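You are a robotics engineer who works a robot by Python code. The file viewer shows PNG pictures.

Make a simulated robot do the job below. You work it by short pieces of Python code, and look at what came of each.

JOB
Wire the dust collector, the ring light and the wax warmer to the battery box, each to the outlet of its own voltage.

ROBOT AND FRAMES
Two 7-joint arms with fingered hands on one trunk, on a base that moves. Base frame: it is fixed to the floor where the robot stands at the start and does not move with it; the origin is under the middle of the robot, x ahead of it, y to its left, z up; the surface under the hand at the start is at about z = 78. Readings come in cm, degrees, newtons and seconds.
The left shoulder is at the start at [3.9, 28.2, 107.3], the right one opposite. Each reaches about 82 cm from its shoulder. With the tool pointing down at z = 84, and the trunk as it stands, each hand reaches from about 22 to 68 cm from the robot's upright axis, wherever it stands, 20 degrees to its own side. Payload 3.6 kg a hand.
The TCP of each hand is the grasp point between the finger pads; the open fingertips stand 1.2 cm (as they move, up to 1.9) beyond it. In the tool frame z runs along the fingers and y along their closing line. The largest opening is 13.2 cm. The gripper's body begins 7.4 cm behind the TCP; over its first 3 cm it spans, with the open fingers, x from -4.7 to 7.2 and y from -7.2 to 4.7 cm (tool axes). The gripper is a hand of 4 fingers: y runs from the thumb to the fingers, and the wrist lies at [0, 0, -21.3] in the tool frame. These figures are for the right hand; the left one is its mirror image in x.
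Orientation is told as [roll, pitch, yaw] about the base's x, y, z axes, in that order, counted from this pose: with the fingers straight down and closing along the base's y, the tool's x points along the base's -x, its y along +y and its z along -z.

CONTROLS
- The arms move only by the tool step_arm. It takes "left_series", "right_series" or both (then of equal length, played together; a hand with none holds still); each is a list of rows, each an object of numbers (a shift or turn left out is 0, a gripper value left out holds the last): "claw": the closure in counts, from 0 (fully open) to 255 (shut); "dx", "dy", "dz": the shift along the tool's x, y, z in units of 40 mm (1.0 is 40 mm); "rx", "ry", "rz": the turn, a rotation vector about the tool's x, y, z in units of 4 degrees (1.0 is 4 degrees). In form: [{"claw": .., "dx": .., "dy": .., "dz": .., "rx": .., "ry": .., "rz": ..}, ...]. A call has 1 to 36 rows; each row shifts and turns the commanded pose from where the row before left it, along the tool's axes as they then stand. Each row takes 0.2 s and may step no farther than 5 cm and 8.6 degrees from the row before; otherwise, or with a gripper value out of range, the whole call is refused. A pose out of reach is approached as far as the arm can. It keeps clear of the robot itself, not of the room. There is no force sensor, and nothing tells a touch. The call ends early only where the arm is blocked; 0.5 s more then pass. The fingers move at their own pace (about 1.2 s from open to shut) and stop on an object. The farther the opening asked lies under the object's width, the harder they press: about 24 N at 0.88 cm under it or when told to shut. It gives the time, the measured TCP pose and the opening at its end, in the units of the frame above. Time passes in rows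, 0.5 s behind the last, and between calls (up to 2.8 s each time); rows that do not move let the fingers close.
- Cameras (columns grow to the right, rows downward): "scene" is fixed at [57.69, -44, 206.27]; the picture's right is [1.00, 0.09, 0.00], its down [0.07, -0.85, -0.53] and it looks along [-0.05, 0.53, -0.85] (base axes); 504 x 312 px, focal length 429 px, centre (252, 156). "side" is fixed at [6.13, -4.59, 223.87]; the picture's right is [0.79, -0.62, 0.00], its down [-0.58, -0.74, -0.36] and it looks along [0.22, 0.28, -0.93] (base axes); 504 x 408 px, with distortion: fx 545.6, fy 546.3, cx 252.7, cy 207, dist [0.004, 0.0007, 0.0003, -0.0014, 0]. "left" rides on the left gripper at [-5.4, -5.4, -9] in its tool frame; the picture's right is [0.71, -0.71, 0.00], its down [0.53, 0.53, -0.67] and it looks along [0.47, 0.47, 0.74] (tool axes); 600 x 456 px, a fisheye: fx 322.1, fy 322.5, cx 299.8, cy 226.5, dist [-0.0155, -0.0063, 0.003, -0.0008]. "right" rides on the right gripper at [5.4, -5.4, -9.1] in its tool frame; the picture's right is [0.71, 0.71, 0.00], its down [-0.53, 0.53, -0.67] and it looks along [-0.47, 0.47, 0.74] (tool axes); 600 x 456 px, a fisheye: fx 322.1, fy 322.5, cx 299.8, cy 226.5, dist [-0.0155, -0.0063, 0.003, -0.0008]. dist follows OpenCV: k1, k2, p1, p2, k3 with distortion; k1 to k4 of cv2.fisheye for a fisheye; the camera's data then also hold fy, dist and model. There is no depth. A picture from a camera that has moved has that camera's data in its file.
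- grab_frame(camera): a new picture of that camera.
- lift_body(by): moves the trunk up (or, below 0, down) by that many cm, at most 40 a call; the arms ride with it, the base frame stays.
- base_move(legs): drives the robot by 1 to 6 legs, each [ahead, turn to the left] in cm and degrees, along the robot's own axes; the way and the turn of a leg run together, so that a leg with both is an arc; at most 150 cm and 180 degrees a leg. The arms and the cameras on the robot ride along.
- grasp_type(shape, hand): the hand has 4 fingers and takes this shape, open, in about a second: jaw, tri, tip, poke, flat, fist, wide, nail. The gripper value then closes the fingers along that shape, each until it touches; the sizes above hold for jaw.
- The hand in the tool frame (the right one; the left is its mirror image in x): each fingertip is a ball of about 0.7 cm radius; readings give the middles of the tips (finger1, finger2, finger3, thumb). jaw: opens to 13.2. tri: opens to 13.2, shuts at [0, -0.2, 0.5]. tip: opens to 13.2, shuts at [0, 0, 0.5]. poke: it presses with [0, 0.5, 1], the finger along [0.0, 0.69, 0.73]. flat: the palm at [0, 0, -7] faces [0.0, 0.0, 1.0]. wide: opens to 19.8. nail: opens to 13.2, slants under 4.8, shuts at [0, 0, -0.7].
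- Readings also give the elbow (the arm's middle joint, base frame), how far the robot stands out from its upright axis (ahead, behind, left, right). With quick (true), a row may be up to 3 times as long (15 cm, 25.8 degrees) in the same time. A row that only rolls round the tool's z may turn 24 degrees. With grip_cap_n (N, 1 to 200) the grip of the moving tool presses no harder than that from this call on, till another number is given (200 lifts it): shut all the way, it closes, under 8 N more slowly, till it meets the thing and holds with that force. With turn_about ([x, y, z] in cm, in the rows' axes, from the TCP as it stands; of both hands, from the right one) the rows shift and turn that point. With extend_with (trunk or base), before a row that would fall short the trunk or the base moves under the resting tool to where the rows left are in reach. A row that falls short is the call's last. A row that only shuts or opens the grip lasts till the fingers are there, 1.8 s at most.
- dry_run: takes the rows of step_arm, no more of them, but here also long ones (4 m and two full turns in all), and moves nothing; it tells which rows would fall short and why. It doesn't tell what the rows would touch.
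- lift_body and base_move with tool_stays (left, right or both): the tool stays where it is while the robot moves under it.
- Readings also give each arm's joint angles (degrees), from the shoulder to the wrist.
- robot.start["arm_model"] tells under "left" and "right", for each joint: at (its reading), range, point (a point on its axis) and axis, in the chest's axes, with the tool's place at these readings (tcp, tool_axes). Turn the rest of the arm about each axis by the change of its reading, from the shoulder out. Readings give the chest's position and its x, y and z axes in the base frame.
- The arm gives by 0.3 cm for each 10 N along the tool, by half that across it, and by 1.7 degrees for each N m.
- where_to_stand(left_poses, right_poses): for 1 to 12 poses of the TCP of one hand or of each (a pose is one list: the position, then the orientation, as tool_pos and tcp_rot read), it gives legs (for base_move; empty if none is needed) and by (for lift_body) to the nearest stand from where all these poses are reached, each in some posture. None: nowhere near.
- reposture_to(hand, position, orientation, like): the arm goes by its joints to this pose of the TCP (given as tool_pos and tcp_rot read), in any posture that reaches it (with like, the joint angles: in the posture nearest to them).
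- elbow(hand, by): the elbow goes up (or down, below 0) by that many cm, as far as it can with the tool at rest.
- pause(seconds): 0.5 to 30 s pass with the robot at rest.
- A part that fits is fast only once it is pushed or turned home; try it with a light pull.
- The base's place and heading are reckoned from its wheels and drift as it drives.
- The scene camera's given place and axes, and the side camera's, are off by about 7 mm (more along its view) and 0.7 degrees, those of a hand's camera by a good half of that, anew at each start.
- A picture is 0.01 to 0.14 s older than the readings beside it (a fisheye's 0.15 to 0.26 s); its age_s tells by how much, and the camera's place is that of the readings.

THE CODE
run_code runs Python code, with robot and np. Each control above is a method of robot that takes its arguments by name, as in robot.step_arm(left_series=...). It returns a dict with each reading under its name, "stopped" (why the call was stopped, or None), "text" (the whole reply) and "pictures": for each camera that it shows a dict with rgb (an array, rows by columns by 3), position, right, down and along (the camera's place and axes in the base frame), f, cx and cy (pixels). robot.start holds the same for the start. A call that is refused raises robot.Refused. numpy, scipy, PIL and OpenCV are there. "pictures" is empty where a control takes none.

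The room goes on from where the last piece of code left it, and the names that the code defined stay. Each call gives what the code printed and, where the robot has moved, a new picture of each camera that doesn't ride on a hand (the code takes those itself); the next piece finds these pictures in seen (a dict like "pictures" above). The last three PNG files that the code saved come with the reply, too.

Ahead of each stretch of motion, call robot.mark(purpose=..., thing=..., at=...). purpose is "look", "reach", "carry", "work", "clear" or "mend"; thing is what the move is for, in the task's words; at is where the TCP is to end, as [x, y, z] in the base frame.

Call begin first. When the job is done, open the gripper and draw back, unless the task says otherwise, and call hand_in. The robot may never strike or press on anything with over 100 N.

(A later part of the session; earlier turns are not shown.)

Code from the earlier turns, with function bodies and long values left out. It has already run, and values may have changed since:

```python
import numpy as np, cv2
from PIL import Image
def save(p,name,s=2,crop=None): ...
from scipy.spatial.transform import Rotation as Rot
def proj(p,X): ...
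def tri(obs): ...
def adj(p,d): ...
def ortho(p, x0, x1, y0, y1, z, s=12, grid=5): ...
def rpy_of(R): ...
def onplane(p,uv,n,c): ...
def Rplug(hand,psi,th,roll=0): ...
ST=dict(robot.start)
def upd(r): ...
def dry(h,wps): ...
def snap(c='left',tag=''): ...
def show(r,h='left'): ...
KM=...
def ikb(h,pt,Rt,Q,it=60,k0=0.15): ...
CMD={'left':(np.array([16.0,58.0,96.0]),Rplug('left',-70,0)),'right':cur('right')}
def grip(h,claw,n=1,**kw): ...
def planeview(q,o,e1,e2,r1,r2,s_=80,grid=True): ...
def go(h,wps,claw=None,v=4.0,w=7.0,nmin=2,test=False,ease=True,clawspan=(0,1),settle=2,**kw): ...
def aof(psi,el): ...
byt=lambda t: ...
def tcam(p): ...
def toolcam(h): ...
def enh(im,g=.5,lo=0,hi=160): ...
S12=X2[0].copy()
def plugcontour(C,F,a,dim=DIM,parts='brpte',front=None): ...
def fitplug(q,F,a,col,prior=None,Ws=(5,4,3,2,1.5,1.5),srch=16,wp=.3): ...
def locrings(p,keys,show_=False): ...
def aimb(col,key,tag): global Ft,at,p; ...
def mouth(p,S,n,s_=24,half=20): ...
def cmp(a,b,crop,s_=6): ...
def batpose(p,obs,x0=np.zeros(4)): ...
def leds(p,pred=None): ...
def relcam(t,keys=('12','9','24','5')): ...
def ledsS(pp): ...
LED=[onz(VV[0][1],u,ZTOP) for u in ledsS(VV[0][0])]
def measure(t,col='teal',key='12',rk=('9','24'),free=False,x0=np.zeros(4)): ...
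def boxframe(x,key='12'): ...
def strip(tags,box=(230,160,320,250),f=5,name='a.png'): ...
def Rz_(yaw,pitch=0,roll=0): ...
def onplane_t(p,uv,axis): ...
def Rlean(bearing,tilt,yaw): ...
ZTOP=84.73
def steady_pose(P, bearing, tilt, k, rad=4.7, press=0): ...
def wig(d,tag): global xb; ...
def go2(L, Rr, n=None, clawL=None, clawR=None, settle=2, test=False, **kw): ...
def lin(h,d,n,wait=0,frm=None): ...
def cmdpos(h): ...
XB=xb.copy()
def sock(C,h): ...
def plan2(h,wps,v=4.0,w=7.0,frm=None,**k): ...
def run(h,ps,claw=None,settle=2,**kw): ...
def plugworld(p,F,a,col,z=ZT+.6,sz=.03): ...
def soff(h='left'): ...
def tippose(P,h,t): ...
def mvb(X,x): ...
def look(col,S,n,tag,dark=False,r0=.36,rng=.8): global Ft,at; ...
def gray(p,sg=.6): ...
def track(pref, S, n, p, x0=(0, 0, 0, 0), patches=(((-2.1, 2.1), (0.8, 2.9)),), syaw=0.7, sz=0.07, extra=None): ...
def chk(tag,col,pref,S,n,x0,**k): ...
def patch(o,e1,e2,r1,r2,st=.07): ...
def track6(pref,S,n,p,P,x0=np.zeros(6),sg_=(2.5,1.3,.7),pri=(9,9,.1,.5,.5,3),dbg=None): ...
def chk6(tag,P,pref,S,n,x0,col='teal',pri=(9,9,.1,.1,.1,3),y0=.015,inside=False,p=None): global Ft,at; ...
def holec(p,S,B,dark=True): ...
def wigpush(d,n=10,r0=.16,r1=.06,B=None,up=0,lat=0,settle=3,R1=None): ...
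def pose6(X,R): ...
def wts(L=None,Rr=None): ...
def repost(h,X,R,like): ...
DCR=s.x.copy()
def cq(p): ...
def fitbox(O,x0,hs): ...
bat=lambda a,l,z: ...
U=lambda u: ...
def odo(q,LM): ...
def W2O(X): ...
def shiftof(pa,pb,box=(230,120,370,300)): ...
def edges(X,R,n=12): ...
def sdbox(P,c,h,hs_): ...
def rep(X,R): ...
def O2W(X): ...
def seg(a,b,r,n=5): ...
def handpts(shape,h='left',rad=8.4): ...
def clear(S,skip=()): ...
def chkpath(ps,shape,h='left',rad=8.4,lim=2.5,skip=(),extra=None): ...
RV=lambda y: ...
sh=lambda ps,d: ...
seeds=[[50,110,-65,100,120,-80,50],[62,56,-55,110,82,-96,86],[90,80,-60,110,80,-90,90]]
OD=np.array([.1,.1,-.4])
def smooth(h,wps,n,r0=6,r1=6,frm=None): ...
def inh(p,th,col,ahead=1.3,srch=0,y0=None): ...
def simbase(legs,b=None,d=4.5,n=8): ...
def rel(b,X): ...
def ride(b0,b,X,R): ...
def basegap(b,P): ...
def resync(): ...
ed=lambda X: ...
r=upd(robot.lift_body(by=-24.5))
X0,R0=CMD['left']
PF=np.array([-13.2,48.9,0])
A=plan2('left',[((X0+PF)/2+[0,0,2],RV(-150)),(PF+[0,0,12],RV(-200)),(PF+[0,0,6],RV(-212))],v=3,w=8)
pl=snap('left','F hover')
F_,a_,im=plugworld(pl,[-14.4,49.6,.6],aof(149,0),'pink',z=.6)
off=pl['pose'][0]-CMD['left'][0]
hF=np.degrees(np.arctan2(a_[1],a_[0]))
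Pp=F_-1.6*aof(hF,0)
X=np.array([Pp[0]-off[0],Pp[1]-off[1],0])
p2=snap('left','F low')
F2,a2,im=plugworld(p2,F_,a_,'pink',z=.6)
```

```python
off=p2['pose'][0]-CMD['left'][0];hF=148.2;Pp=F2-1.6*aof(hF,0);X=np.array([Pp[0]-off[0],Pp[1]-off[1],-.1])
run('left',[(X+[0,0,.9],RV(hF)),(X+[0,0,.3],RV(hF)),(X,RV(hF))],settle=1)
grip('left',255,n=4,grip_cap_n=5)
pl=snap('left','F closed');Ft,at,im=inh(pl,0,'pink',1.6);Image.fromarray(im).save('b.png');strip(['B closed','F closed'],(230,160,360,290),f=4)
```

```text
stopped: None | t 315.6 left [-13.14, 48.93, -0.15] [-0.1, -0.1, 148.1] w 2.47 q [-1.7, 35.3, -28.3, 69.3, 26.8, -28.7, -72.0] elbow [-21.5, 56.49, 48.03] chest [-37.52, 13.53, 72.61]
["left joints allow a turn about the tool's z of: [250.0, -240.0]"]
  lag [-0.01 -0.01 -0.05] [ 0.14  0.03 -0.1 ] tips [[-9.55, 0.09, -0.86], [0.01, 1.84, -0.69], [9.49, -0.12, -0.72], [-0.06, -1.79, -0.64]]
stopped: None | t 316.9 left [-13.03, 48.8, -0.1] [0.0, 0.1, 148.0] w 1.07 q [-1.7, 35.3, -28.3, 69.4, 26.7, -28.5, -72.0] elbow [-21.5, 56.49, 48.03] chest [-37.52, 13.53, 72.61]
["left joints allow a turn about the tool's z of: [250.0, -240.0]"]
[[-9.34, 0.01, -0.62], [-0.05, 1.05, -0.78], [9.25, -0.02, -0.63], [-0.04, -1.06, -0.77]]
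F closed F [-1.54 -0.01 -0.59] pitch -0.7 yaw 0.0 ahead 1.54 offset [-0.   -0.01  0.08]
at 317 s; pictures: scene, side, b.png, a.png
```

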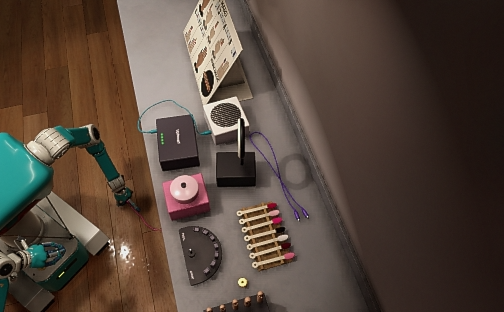

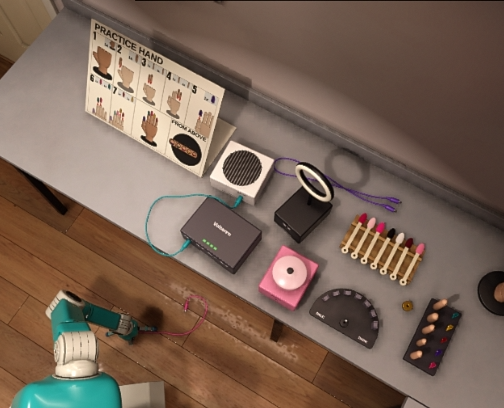

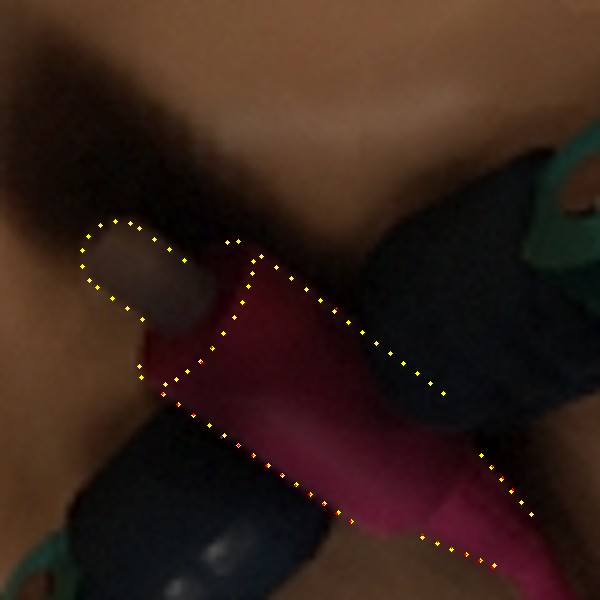

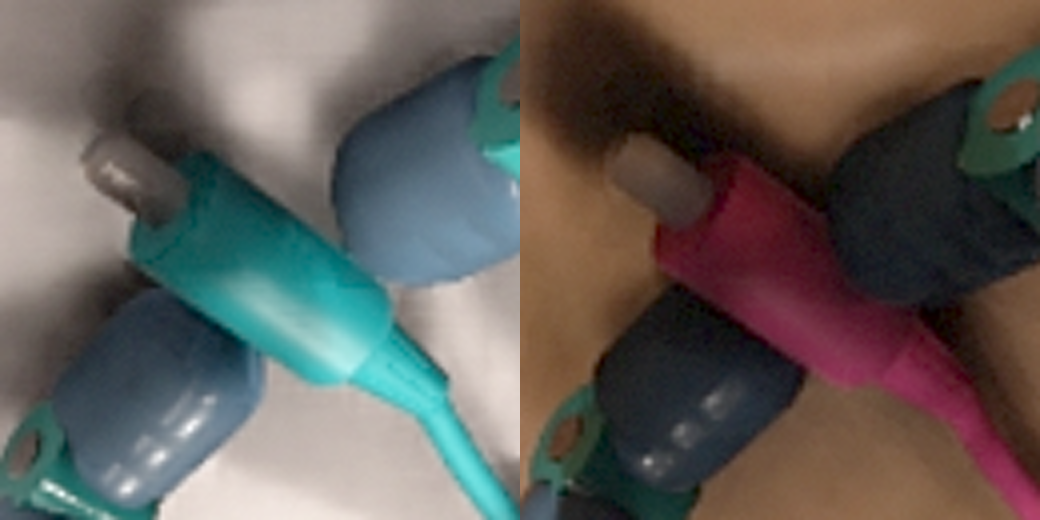

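```python
X0,R0=CMD['left'];L1=[(X0+[0,0,z_],R0) for z_ in (.7,1.5,2.5,4)]
L1+=plan2('left',[(X0+[0,1,10],RV(-195)),(np.array([-13,55,22.]),RV(-130)),(np.array([-12.5,58.5,34.]),RV(-60))],v=2.6,w=8,frm=L1[-1]);print(len(L1),dry('left',L1))
robot.mark(purpose='mend',thing='pink lead (lifted from the floor)',at=[-12.5,58.5,88.])
run('left',L1,settle=0)
assert ST['left_grip_width']>.5
chkpath([(CMD['left'][0]+[0,0,z_],CMD['left'][1]) for z_ in range(0,60,3)],'nail',lim=10)
r=upd(robot.lift_body(by=28));show(r,'left')
r=upd(robot.lift_body(by=26.3));show(r,'left');show(r,'right');resync()
pl=snap('left','F up');Ft,at,im=inh(pl,-5,'pink',1.55);Image.fromarray(im).save('b.png');save(pl,'a.png',2)
```

```text
25 every row is in reach
left fingertips at the last pose, as now bent (base frame): [[-7.9, 50.6, 34.7], [-11.6, 59.2, 34.8], [-17.2, 66.6, 34.6], [-13.5, 58.1, 34.8]]
stopped: None | t 322.3 left [-12.53, 58.48, 34.02] [0.2, 0.2, -60.1] w 0.93 q [-39.9, 15.0, 43.4, 133.6, 53.2, -83.9, 35.0] elbow [-41.24, 58.72, 59.95] chest [-37.37, 13.51, 72.56]
["left joints allow a turn about the tool's z of: [240.0, -170.0]"]
  lag [-0.03 -0.02  0.02] [ 0.27 -0.07 -0.1 ] tips [[-8.23, 0.04, 0.08], [0.03, 1.1, -0.67], [8.52, 0.06, 0.04], [0.0, -1.1, -0.72]]
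clear {}
stopped: None | t 326.6 left [-12.47, 58.48, 61.89] [0.1, -0.1, -59.8] w 0.8 q [-47.4, 27.9, 34.3, 132.3, 49.4, -91.5, 46.9] elbow [-40.98, 64.61, 84.24] chest [-43.86, 17.41, 100.47]
stopped: None | t 330.7 left [-12.47, 58.5, 88.19] [0.1, -0.2, -59.8] w 0.88 q [-49.3, 32.4, 30.7, 131.1, 49.2, -92.4, 50.6] elbow [-40.52, 66.48, 110.23] chest [-45.73, 18.56, 126.91]
stopped: None | t 330.7 right [-12.36, 1.75, 110.74] [35.2, 30.3, -79.9] w 0.0 q [54.4, 30.1, -46.0, 121.5, 64.1, -72.6, 54.5] elbow [-40.01, -29.03, 113.41] chest [-45.73, 18.56, 126.91]
F up F [-1.58  0.04 -0.74] pitch -8.4 yaw 0.0 ahead 1.58 offset [-0.02 -0.    0.14]
at 332 s; pictures: scene, side, b.png, a.png
```

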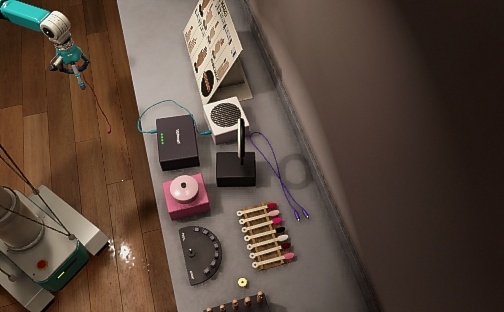

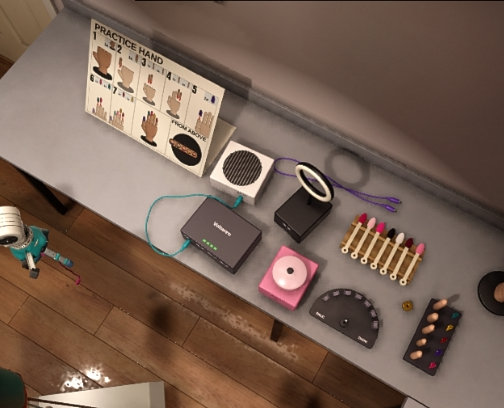

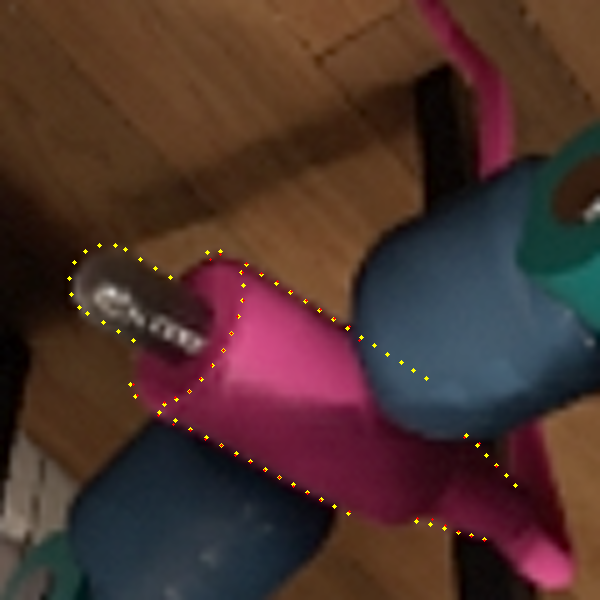

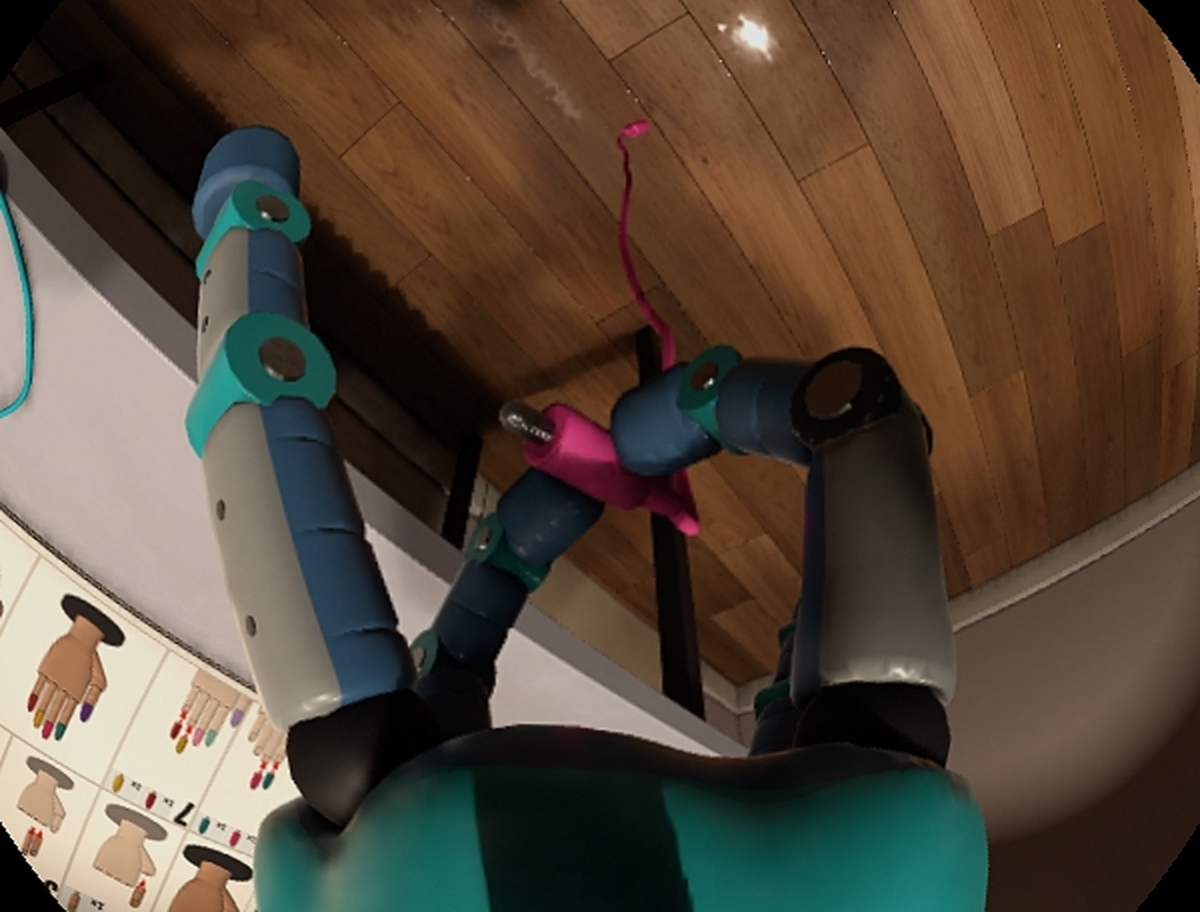

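```python
ODs=OD.copy()
nr=aof(7,0);lr=aof(97,0);o=np.array([50.7,27.6,ZTOP]);ims=[]
for t,od in (('c3 d2',None),('P1 up2',np.array([.66,-.65,-.95])),('dust hi',np.zeros(3)),('wax hi',np.zeros(3)),('dust hover2',np.zeros(3)),('r hover',np.zeros(3))):
    p_=byt(t);oo=o
    if od is not None: OD=od;oo=W2O(o);OD=ODs
    ims.append(enh(planeview(cq(p_),oo,-lr,[0,0,-1],(-10,10),(-27,3),24),.55,0,200));print(t,cq(p_)['position'])
Image.fromarray(np.vstack([np.hstack(ims[:3]),np.hstack(ims[3:])])).save('a.png')
save(byt('dust hi'),'b.png',2);save(byt('dust over home r'),'c.png',2)
```

```text
c3 d2 [  6.04  -4.79 223.52]
P1 up2 [ 51.76  39.02 149.07]
dust hi [ 47.36  43.02 111.92]
wax hi [ 24.86   6.96 113.59]
dust hover2 [ 27.23  28.03 106.87]
r hover [ 21.    26.16 101.99]
at 332 s; pictures: a.png, b.png, c.png
```

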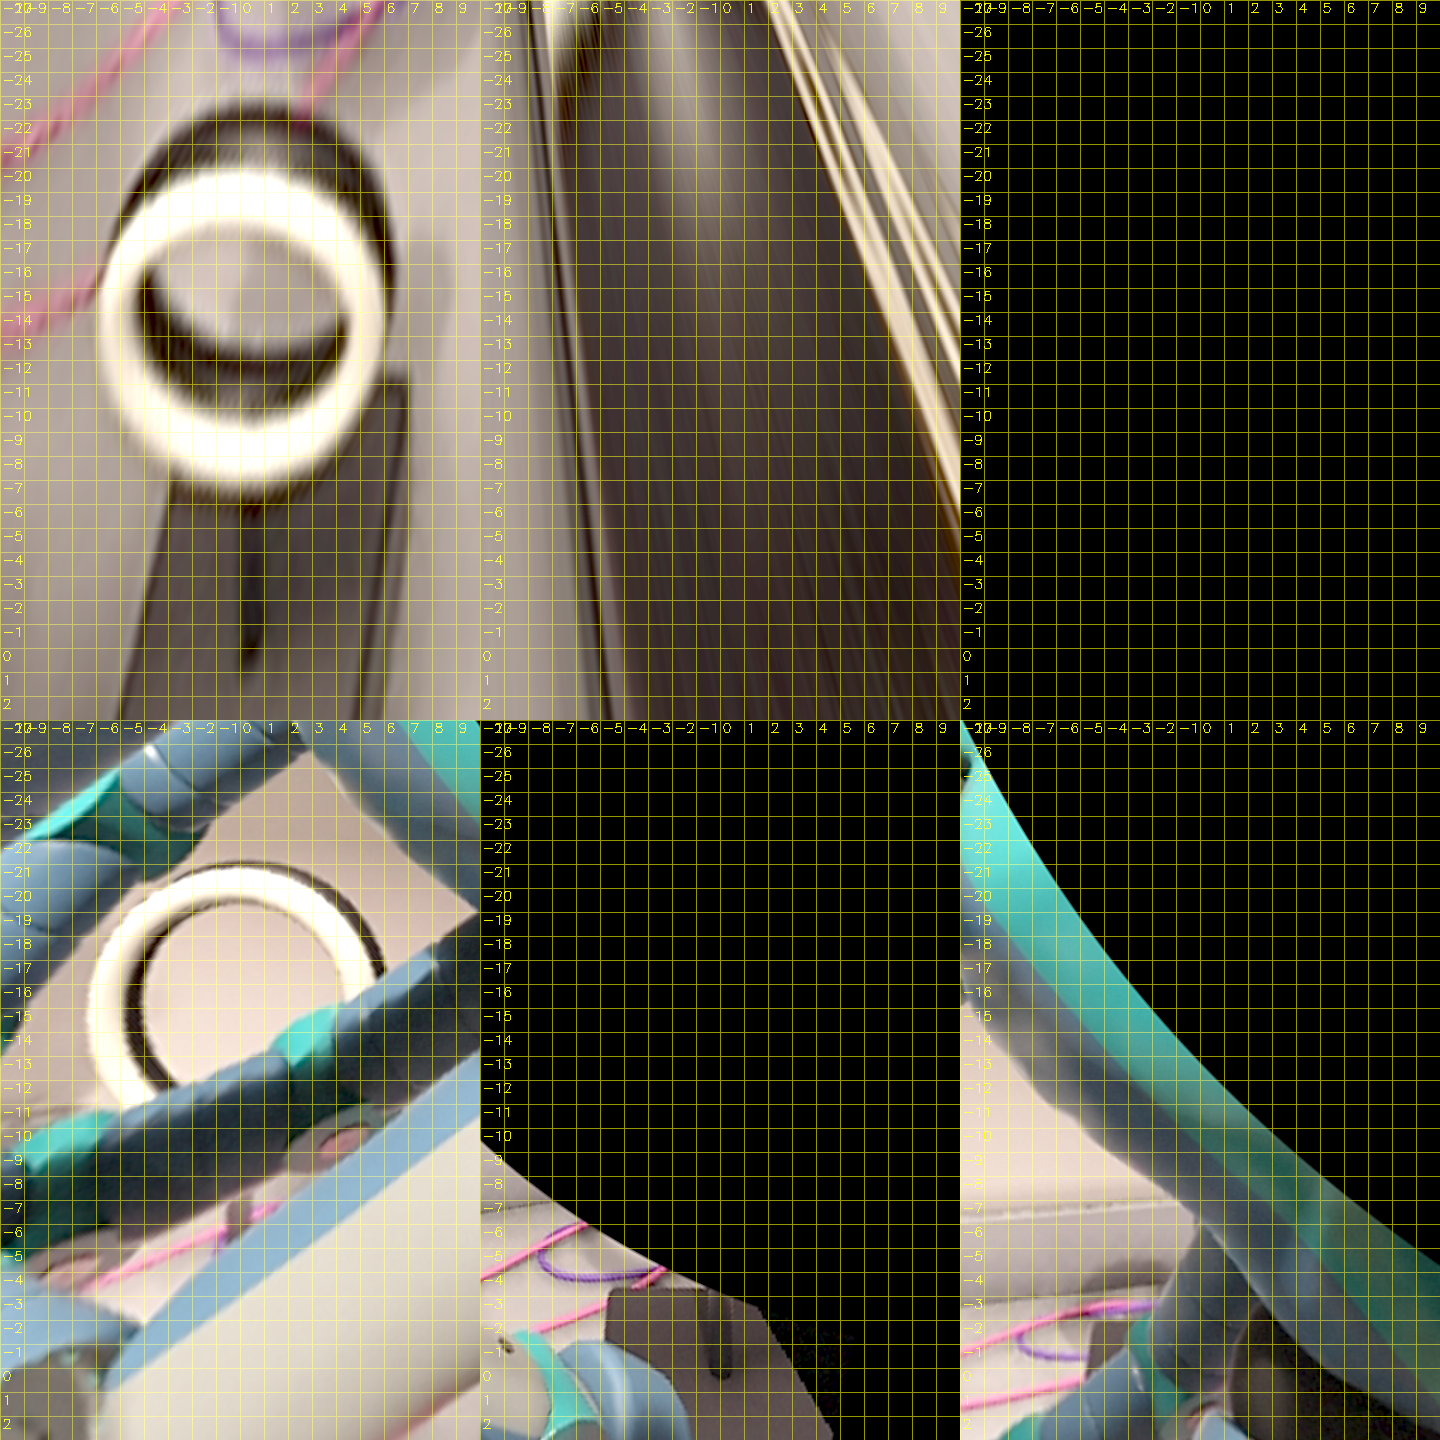

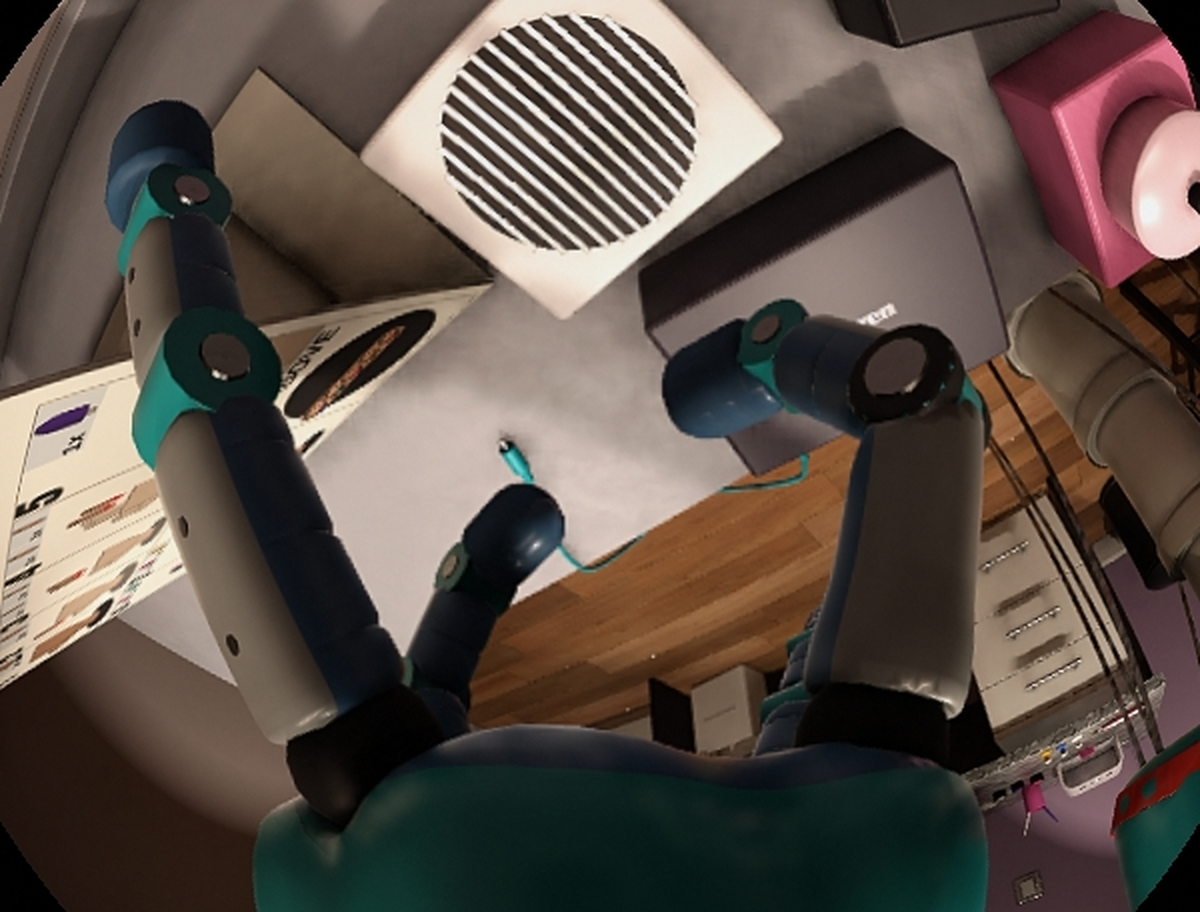

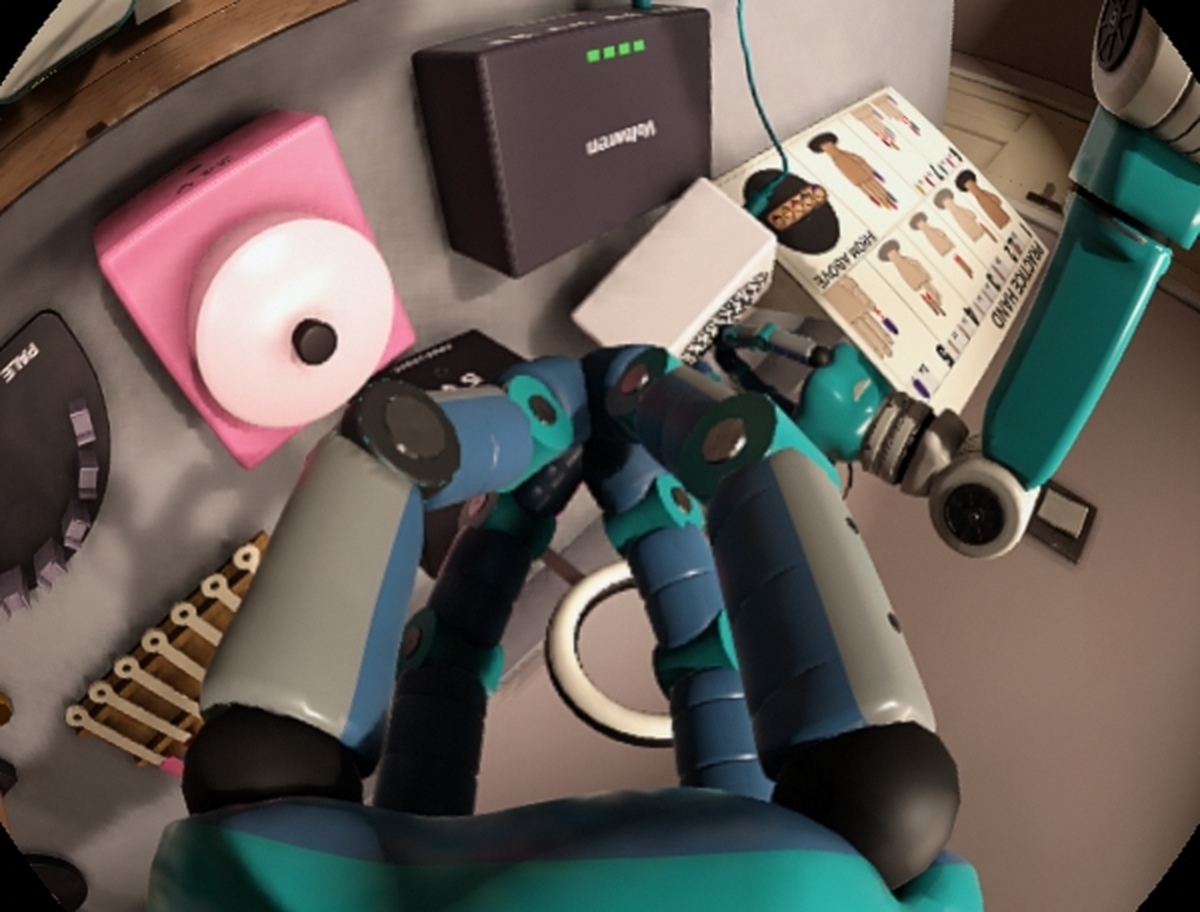

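```python
RING=[np.array([50.6,27.6,100.3]),7.,5.25,1.1]
pr=byt('P1 turned r');qt=adj(toolcam('right'),DCR)
for nm,u in (('PIP',(400,430)),('DIP',(541,408))): print('shut',nm,onplane(qt,U(u),[1,0,0],.8).round(2))
qt=tcam(byt('start'))
for nm,u in (('PIP',(930,365)),('DIP',(917,222))): print('open',nm,onplane(qt,U(u),[1,0,0],-.8).round(2))
```

```text
shut PIP [ 0.8  -3.58 -4.01]
shut DIP [ 0.8  -1.73 -1.94]
open PIP [-0.8  -5.8  -3.85]
open DIP [-0.8  -6.89 -1.34]
at 332 s; pictures: none, as the robot has not moved
```

```python
_hp=handpts
def handpts(shape,h='left',rad=8.4):
    if shape!='jaw': return _hp(shape,h,rad)
    S=[];k=3.6+(rad-.6)*.33;d=1.73+(rad-.6)*.77;zd=-1.94+(rad-.6)*.09
    for e in ([1,0],[0,1],[-1,0],[0,-1]):
        P=lambda r,z:[e[0]*r,e[1]*r,z]
        S+=seg(P(3.1,-7.5),P(k,-4),.88)+seg(P(k,-4),P(d,zd),.8,3)+seg(P(d,zd),P(rad,.5),.72,3)
    B=_hp('nail',h);return np.vstack([S,B[B[:,2]<-8.5]])
def Rpole(bearing,down,k=0): return Rlean(bearing,90-down,bearing-135+90*k)
print(Rpole(60,15).round(2), Rpole(60,15)@[5.4,-5.4,-9])
res=[]
Hc=handpts('jaw','right',1.7);Ho=handpts('jaw','right',3.0)
for br in (20,35,50,65,80,95):
  for dn in (5,15,25,35):
    for k in range(4):
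      best=None
      for z in (87.5,88,88.5,89,89.5,90):
        R=Rpole(br,dn,k);X=np.array([50.7,27.6,z])-R@[0,0,.5];m={}
        for H,X_ in ((Hc,X),(Ho,X),(Ho,X-2.5*aof(br,0))):
            for kk,v in clear(np.c_[W2O(X_)+H[:,:3]@R.T,H[:,3]],('pole',)).items(): m[kk]=min(m.get(kk,9),v)
        kk=min(m,key=m.get)
        if best is None or m[kk]>best[0]: best=(m[kk],kk,z)
      res.append((br,dn,k,best))
for br in (20,35,50,65,80,95):
    print(br,[(dn,k,round(b[0],1),b[1],b[2]) for b_,dn,k,b in res if b_==br and b[0]>.5])
```

```text
[[-0.52  0.7   0.48]
 [ 0.51 -0.2   0.84]
 [ 0.68  0.68 -0.26]] [-10.96  -3.71   2.33]
20 [(15, 0, 0.8, 'ring', 90), (15, 2, 0.8, 'ring', 90), (15, 3, 0.8, 'ring', 90), (25, 0, 1.1, 'ringbox', 88.5), (25, 2, 1.1, 'ringbox', 88.5), (25, 3, 1.1, 'ringbox', 88.5), (35, 0, 0.8, 'ringbox', 88), (35, 1, 0.8, 'ringbox', 88), (35, 2, 0.8, 'ringbox', 88), (35, 3, 0.8, 'ringbox', 88)]
35 [(25, 0, 1.1, 'ring', 88.5), (25, 2, 1.1, 'ring', 88.5), (25, 3, 1.1, 'ring', 88.5), (35, 0, 0.8, 'ring', 88), (35, 2, 0.8, 'ring', 88), (35, 3, 0.8, 'ring', 88)]
50 [(15, 0, 0.5, 'ring', 90), (15, 2, 0.5, 'ring', 90), (15, 3, 0.5, 'ring', 90), (25, 0, 1.0, 'ring', 88.5), (25, 2, 1.0, 'ring', 88.5), (25, 3, 1.0, 'ring', 88.5), (35, 0, 0.7, 'ring', 88), (35, 1, 0.7, 'ring', 88), (35, 2, 0.7, 'ring', 88), (35, 3, 0.7, 'ring', 88)]
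65 [(5, 1, 1.3, 'ring', 90), (5, 2, 1.3, 'ring', 90), (5, 3, 1.3, 'ring', 90), (15, 0, 1.1, 'pot', 89), (15, 1, 1.1, 'pot', 89), (15, 2, 1.1, 'pot', 89), (15, 3, 1.1, 'pot', 89), (25, 0, 1.1, 'ringbox', 88.5), (25, 1, 1.1, 'ringbox', 88.5), (25, 2, 1.1, 'ringbox', 88.5), (35, 0, 0.6, 'ring', 88), (35, 1, 0.6, 'ring', 88), (35, 2, 0.6, 'ring', 88)]
80 [(5, 0, 1.1, 'pot', 89.5), (5, 1, 1.0, 'rack', 90), (5, 2, 1.5, 'ring', 90), (5, 3, 1.5, 'ring', 90), (15, 0, 1.4, 'ring', 89.5), (15, 1, 1.4, 'ring', 89.5), (15, 2, 1.5, 'ringbox', 89), (25, 0, 1.1, 'ringbox', 88.5), (25, 1, 1.1, 'ringbox', 88.5), (25, 2, 1.1, 'ringbox', 88.5)]
95 [(5, 0, 1.7, 'ring', 90), (5, 2, 1.7, 'ring', 90), (5, 3, 1.2, 'ring', 90), (15, 0, 1.7, 'ring', 89.5), (15, 1, 1.6, 'rack', 89.5), (15, 2, 1.7, 'ring', 89.5), (25, 0, 0.9, 'ring', 88.5), (25, 1, 0.9, 'ring', 88.5), (25, 2, 0.9, 'ring', 88.5)]
at 332 s; pictures: none, as the robot has not moved
```

```python
def chestof(s):
    bx,by,bh,cz=s;pit=np.interp(cz,[72.9,97,107,120,140],[27.5,8,3.6,.85,.85]);ah=np.interp(cz,[72.9,97,107,120,127],[9.7,3,1.7,.7,.2])
    return np.array([bx,by,cz])+ah*aof(bh,0),Rot.from_euler('ZY',[bh,pit],degrees=True).as_matrix()
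def evs(h,stands,PS,seeds):
    pts_=[];Rs=[];Qs=[]
    for s in stands:
        c,Rc=chestof(s)
        for X,R in PS:
            for s_ in seeds: pts_.append(Rc.T@(np.array(X)-c));Rs.append(Rc.T@R);Qs.append(s_)
    Q,e,P=ikb(h,np.array(pts_),np.array(Rs),np.array(Qs,float))
    rg=KM[h]['rg'];mg=np.minimum(Q-rg[:,0],rg[:,1]-Q).min(1);mg[e>0.2]=-e[e>0.2]
    sh_=(len(stands),len(PS),len(seeds));mg=mg.reshape(sh_);i=mg.argmax(2)
    return mg.max(2),np.take_along_axis(Q.reshape(*sh_,7),i[...,None,None],2)[:,:,0],np.take_along_axis(P.reshape(*sh_,7,3),i[...,None,None,None],2)[:,:,0]
S12_,Bb=boxframe(XB,'12');bt=lambda a,l,z:np.r_[(S12_+a*Bb[0]+l*Bb[1])[:2],z]
sr=[[62,36,-54,122,67,-64,59],[90,40,-60,70,100,-60,0],[70,50,-50,60,60,-40,-90],[60,60,-60,60,120,-40,120]]
stands=[(1.45,-3,22.4,z) for z in (112,120,127,133)]+[(-3.8,-2,22.4,z) for z in (112,120,127,133)]+[(-2,-3,35,z) for z in (112,120,127,133)]
PS=[];nm=[]
for br,dn in ((65,20),(80,20)):
    for k in (0,2):
        PS.append(([50.7,27.6,88.8],Rpole(br,dn,k)));nm.append(('home',br,k))
        for lat,hd in ((-7,15.4),(-9,24)):
            PS.append((bt(0,lat,95.7)+8.6*aof(hd,0),Rpole(br-7+hd,dn,k)));nm.append(('stack',br,k,lat,hd))
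mg,Q,P=evs('right',stands,PS,sr)
for j,n_ in enumerate(nm): print(n_,mg[:,j].round(0),Q[2,j].round(0))
PL=[(bt(-1,-12,81),Rplug('left',15.4,47)),(bt(-5,-12,81),Rplug('left',15.4,47)),(bt(-1,-7,88),Rplug('left',15.4,47)),(bt(-5,-7,88),Rplug('left',15.4,47)),(bt(-1,-9,88),Rplug('left',24,47)),(bt(2,-7,85.3),Rplug('left',15.4,57)),(bt(5,1,85.3),Rplug('left',-74.6,57)),(bt(5,1,85.3),Rplug('left',-74.6,0))]
mg,Q,P=evs('left',stands,PL,seeds)
for j in range(len(PL)): print(j,mg[:,j].round(0),Q[2,j].round(0))
```

```text
('home', 65, 0) [43. 36. 27. 18. 46. 37. 27. -1. 47. 51. 42. 30.] [ 43.   4. -58.  57. -17. -13. 104.]
('stack', 65, 0, -7, 15.4) [25. 21. 18. 13. 31. 27. 22. 17. 39. 35. 31. 27.] [ 52.  -5. -79.  75. -16. -40. 118.]
('stack', 65, 0, -9, 24) [29. 26. 22. 17. 35. 31. 26. 20. 37. 40. 36. 31.] [ 52.  -1. -77.  77.  -9. -30. 108.]
('home', 65, 2) [47. 40. 32. 21. 49. 41. 31. -1. 46. 57. 50. 41.] [ 58.   9. -87.  57. -38. -22. -22.]
('stack', 65, 2, -7, 15.4) [27. 22. 19. 14. 33. 28. 24. 19. 39. 38. 34. 30.] [ 63.  -4. -90.  75. -15. -43. -46.]
('stack', 65, 2, -9, 24) [32. 27. 23. 19. 38. 33. 28. 23. 37. 43. 39. 34.] [ 64.   0. -90.  77. -15. -33. -47.]
('home', 80, 0) [48. 40. 33. -0. 50. 41. 27. -3. 52. 55. 49. 42.] [ 61.  10. -89.  48.  63.  11.  55.]
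('stack', 80, 0, -7, 15.4) [31. 26. 22. 16. 36. 31. 26. 20. 40. 41. 36. 31.] [ 53.  -1. -76.  73.   2. -21.  96.]
('stack', 80, 0, -9, 24) [34. 29. 25. 20. 40. 34. 29. 23. 41. 45. 39. 34.] [ 55.   2. -76.  72.  30. -13.  69.]
('home', 80, 2) [50. 42. 32. -0. 50. 41. 27. -3. 51. 59. 49. 40.] [ 55.   9. -76.  48.  17.   6. -92.]
('stack', 80, 2, -7, 15.4) [33. 28. 24. 19. 38. 33. 28. 22. 39. 44. 40. 35.] [ 65.   1. -90.  73. -15. -23. -48.]
('stack', 80, 2, -9, 24) [36. 31. 26. 21. 41. 35. 30. 23. 41. 48. 43. 38.] [ 65.   3. -89.  72. -11. -11. -55.]
0 [-5.  9. 24. 37.  1. 15. 29. 38.  7. 21. 34. 40.] [-23.  23. -34. 120. -20. -47. 127.]
1 [-8.  6. 21. 35. -3. 11. 25. 39.  1. 15. 29. 42.] [-30.  25. -35. 123. -24. -44. 129.]
2 [-15.  -3.  10.  21.  -7.   3.  15.  26.  -1.   9.  21.  32.] [-23.  32. -26. 134.  -6. -55. 122.]
3 [-23.  -7.   6.  18. -13.  -2.  10.  22.  -6.   3.  15.  27.] [-31.  35. -27. 138. -11. -51. 125.]
4 [-13.  -2.  10.  22.  -5.   4.  16.  27.   0.  10.  22.  33.] [-24.  22. -30. 134. -19. -62. 126.]
5 [-6.  7. 21. 35. -1. 13. 26. 39.  6. 19. 32. 43.] [-24.  26. -25. 123. -15. -36. 124.]
6 [36. 38. 37. 35. 37. 38. 36. 33. 31. 31. 26. -2.] [ 22.  54. -38.  66. 122. -78. -21.]
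7 [22. 29. 38. 47. 31. 39. 48. 56. 43. 47. 50. 54.] [ 48.  65. -76. 106.  68. -66.  47.]
at 332 s; pictures: none, as the robot has not moved
```

```python
stands=[(-2.5,-3,33,127),(-4,0,30,127),(-5,3,30,127),(-5,3,22,127),(-6,6,25,127),(-6,6,15,127)]
PS2=[PS[i] for i in (3,4,5,9,10,11)]
mg,Q,P=evs('right',stands,PS2,sr);print(mg.round(0))
PL2=PL[:5]+[(np.array([12.5,92,132]),Rplug('left',62,70)),(np.array([6,62,103]),Rplug('left',35,62)),tippose([5,57,78.8],15,61),tippose([9.6,58.2,78.8],15,61),(np.array([11,71,78]),Rplug('left',85,0))]
mg,Q,P=evs('left',stands,PL2,seeds);print(mg.round(0));print(Q[2].round(0))
b0=np.array(ST['robot x, y, heading']);Xl,Rl=CMD['left'];print(rel(b0,Xl))
for legs in ([[22,-8],[26,70]],[[24,-10],[22,72]],[[26,-14],[21,76]],[[20,-5],[26,62]]):
    B_=simbase(legs,d=0);H_=[ride(b0,b,Xl,Rl) for b in B_]
    print(legs,B_[-1].round(1),'max incursion %.1f'%max(ed(X) for X,_ in H_),'leg gap %.1f'%min(basegap(b,(29.5,13)) for b in B_));chkpath(H_,'nail',lim=5);chkpath([ride(b0,b,*CMD['right']) for b in B_],'jaw','right',.7,lim=8)
```

```text
[[47. 32. 37. 46. 38. 41.]
 [48. 35. 40. 47. 40. 43.]
 [53. 41. 45. 53. 46. 48.]
 [40. 33. 37. 39. 37. 39.]
 [50. 42. 46. 50. 46. 48.]
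 [33. 32. 35. 22. 35. 36.]]
[[34. 29. 20. 15. 21. 54. 21. 62. 66. -1.]
 [34. 29. 19. 14. 21. 50. 14. 55. 59. 32.]
 [36. 31. 20. 15. 23. 46.  9. 50. 55. 28.]
 [32. 28. 15. 11. 18. 21.  3. 48. 50. 22.]
 [33. 31. 19. 14. 23. 41.  2. 45. 48. 22.]
 [31. 28. 13. 10. 17. 19. -3. 43. 44. 18.]]
[[ -5.  13. -46. 108. -23. -55. 129.]
 [-12.  15. -47. 113. -27. -54. 129.]
 [ -4.  21. -41. 124. -12. -66. 123.]
 [-11.  22. -42. 129. -15. -65. 123.]
 [ -5.  12. -43. 121. -24. -71. 129.]
 [ 44.  77. -10.  78.  37. -59. 126.]
 [-25.  51.  10. 135.  20. -47. 127.]
 [ 11.  69. -75.  94. 101.  35.  57.]
 [-10.  46. -25.  89.  21.  -1. 109.]
 [ 38.  48. -46.  47.  69. -67. 144.]]
[ 7.5  51.61]
[[22, -8], [26, 70]] [-3.8  4.  32.2] max incursion -2.5 leg gap 7.0
clear {}
clear {}
[[24, -10], [22, 72]] [-6.3  2.4 32.2] max incursion -1.1 leg gap 10.0
clear {'bat': (4.77, 7)}
clear {}
[[26, -14], [21, 76]] [-6.5 -0.1 32.2] max incursion 0.2 leg gap 11.4
clear {'bat': (4.16, 7)}
clear {}
[[20, -5], [26, 62]] [-4.8  5.2 27. ] max incursion -4.1 leg gap 8.1
clear {}
clear {}
at 332 s; pictures: none, as the robot has not moved
```

```python
legs=[[23,-9],[25,69]];print(simbase(legs,d=0)[-1])
robot.mark(purpose='mend',thing='pink lead (back to the table)',at=[-23.,51.,88.])
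r=upd(robot.base_move(legs=legs));print(r['stopped'],ST['robot x, y, heading']);show(r,'left');show(r,'right');resync()
pr=snap('right','back r');save(pr,'b.png',2);pl=snap('left','back l');save(pl,'a.png',2)
```

```text
[-4.11  2.73 30.1 ]
None [-2.96, -0.29, 29.0]
stopped: None | t 337.8 left [-21.4, 48.69, 88.32] [0.1, -0.1, 0.8] w 0.95 q [-49.3, 32.5, 31.0, 131.0, 49.4, -92.4, 50.5] elbow [-42.39, 28.43, 110.64] chest [-2.89, 0.13, 126.84]
stopped: None | t 337.8 right [28.01, 20.98, 110.66] [34.8, 30.3, -19.5] w 0.0 q [54.7, 29.9, -46.1, 121.3, 64.3, -72.9, 54.8] elbow [41.27, -17.9, 113.66] chest [-2.89, 0.13, 126.84]
at 340 s; pictures: scene, side, b.png, a.png
```

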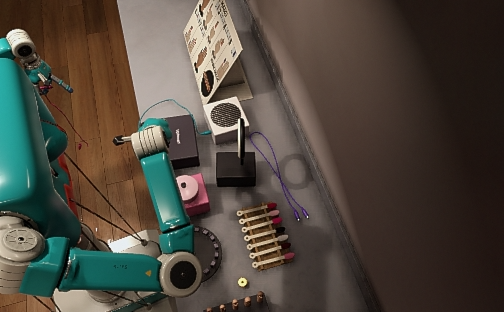

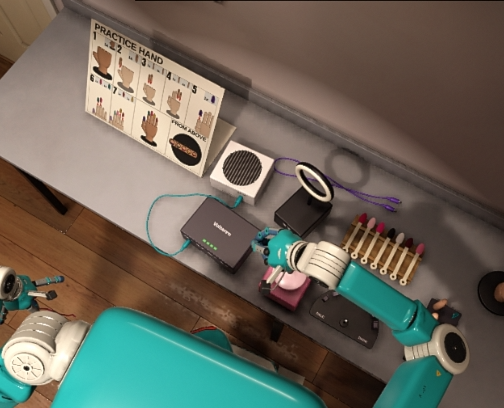

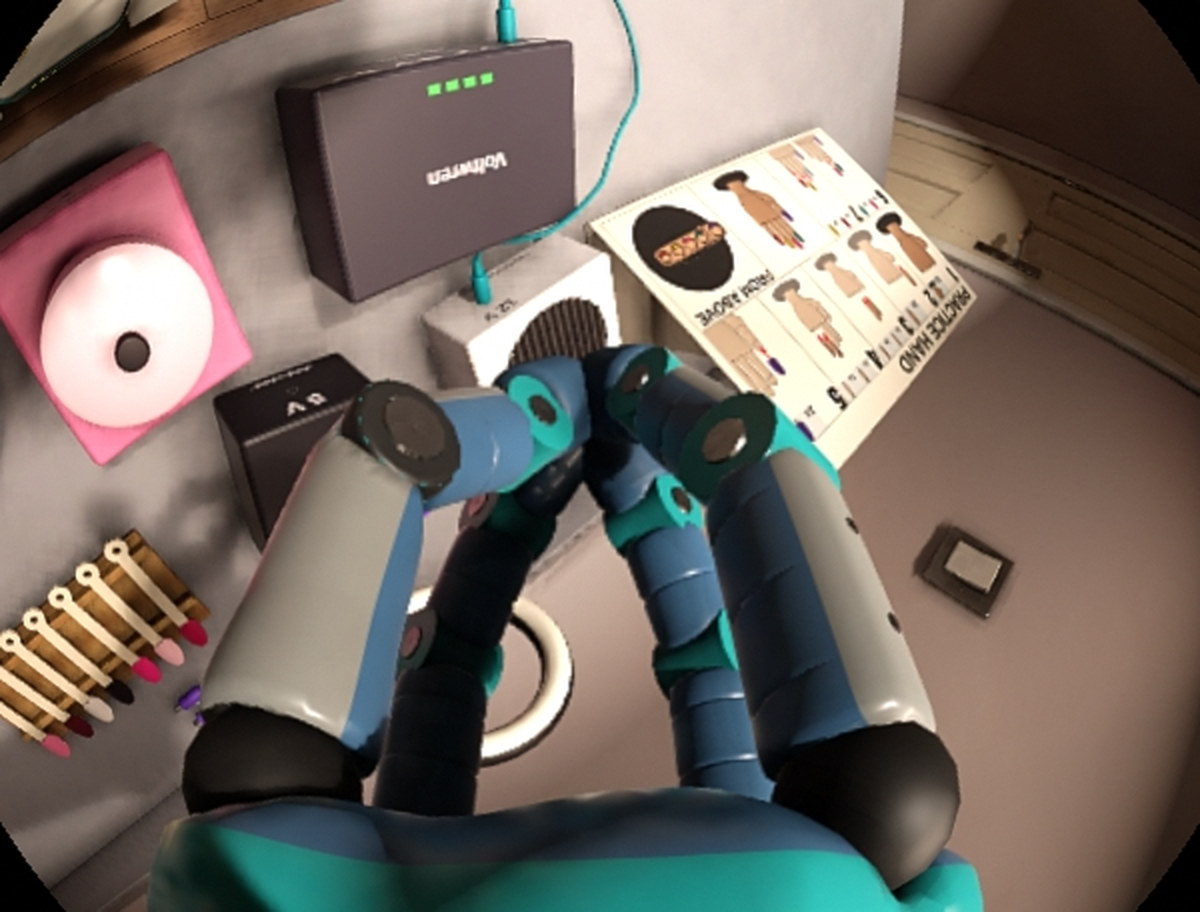

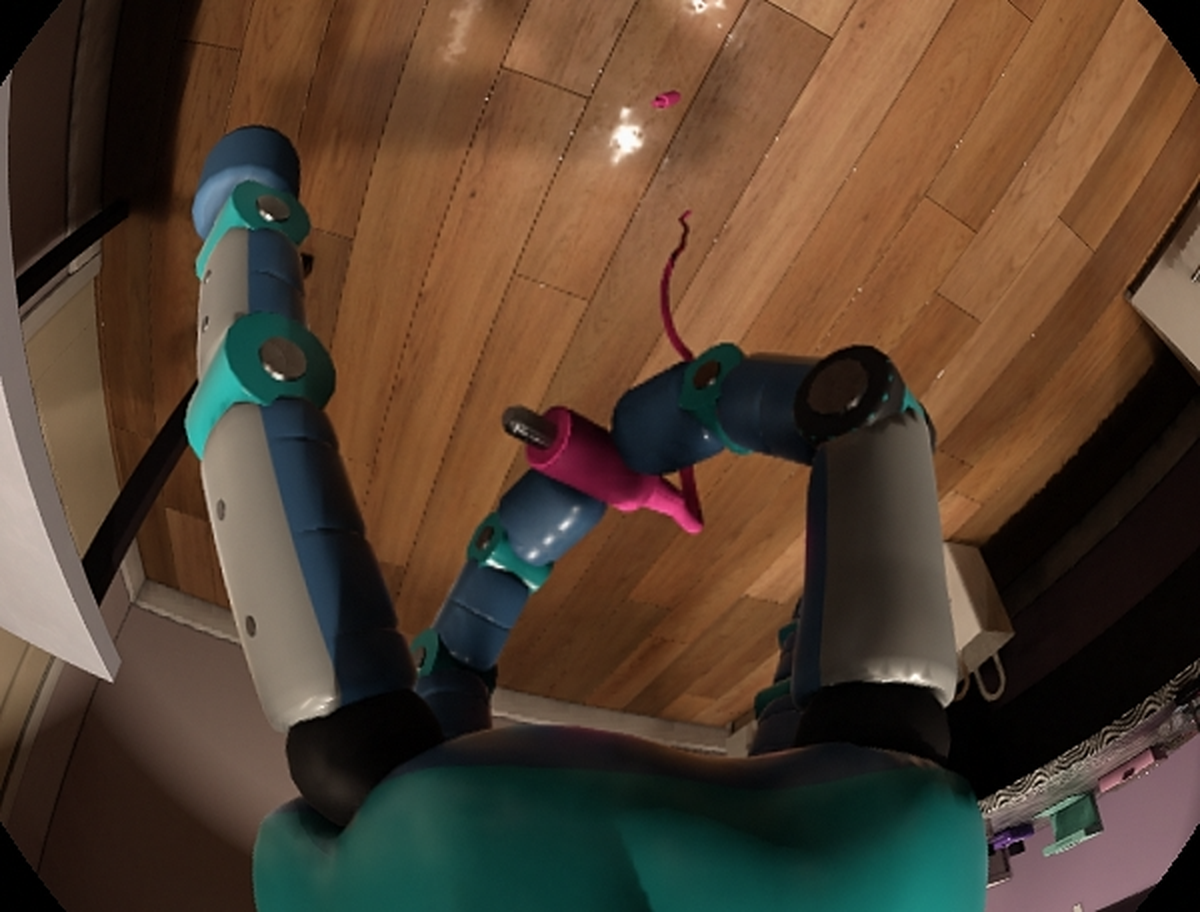

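```python
pl2=snap('left','back l2');ps=snap('scene','back s')
a=np.hstack([cv2.resize(enh(p_['rgb'][20:200,290:390],.7,0,220),None,fx=5,fy=5,interpolation=cv2.INTER_CUBIC) for p_ in (pl,pl2)]);Image.fromarray(a).save('a.png');save(ps,'b.png',7,(10,50,130,170))
LM2=[('wax FL',np.array([26.1,18.1,ZTOP]),(163,148)),('wax BL',np.array([37.85,22.7,ZTOP]),(251,355)),('bat BR',np.array([35.5,29.4,ZTOP]),(355,302)),('bat FR',np.array([23.37,26.12,ZTOP]),(316,90)),('bat FL',bt(0,3.04,ZTOP),(573,41))]
LM2+=[('led',S12+Rot.from_euler('z',XB[3],degrees=True).apply(L_-S12)+XB[:3]*[1,1,0],u) for L_,u in zip(LED,[(487,78.5),(470,82),(452,85.5),(434,89)])]
OD=odo(cq(pr),LM2)
```

```text
odo [-1.1   0.12  0.71] res [[0.01, 0.17], [0.06, 0.03], [-0.27, 0.11], [-0.18, 0.2], [0.06, 0.01], [0.11, -0.19], [0.08, -0.16], [0.06, -0.1], [0.07, -0.06]]
at 344 s; pictures: a.png, b.png
```

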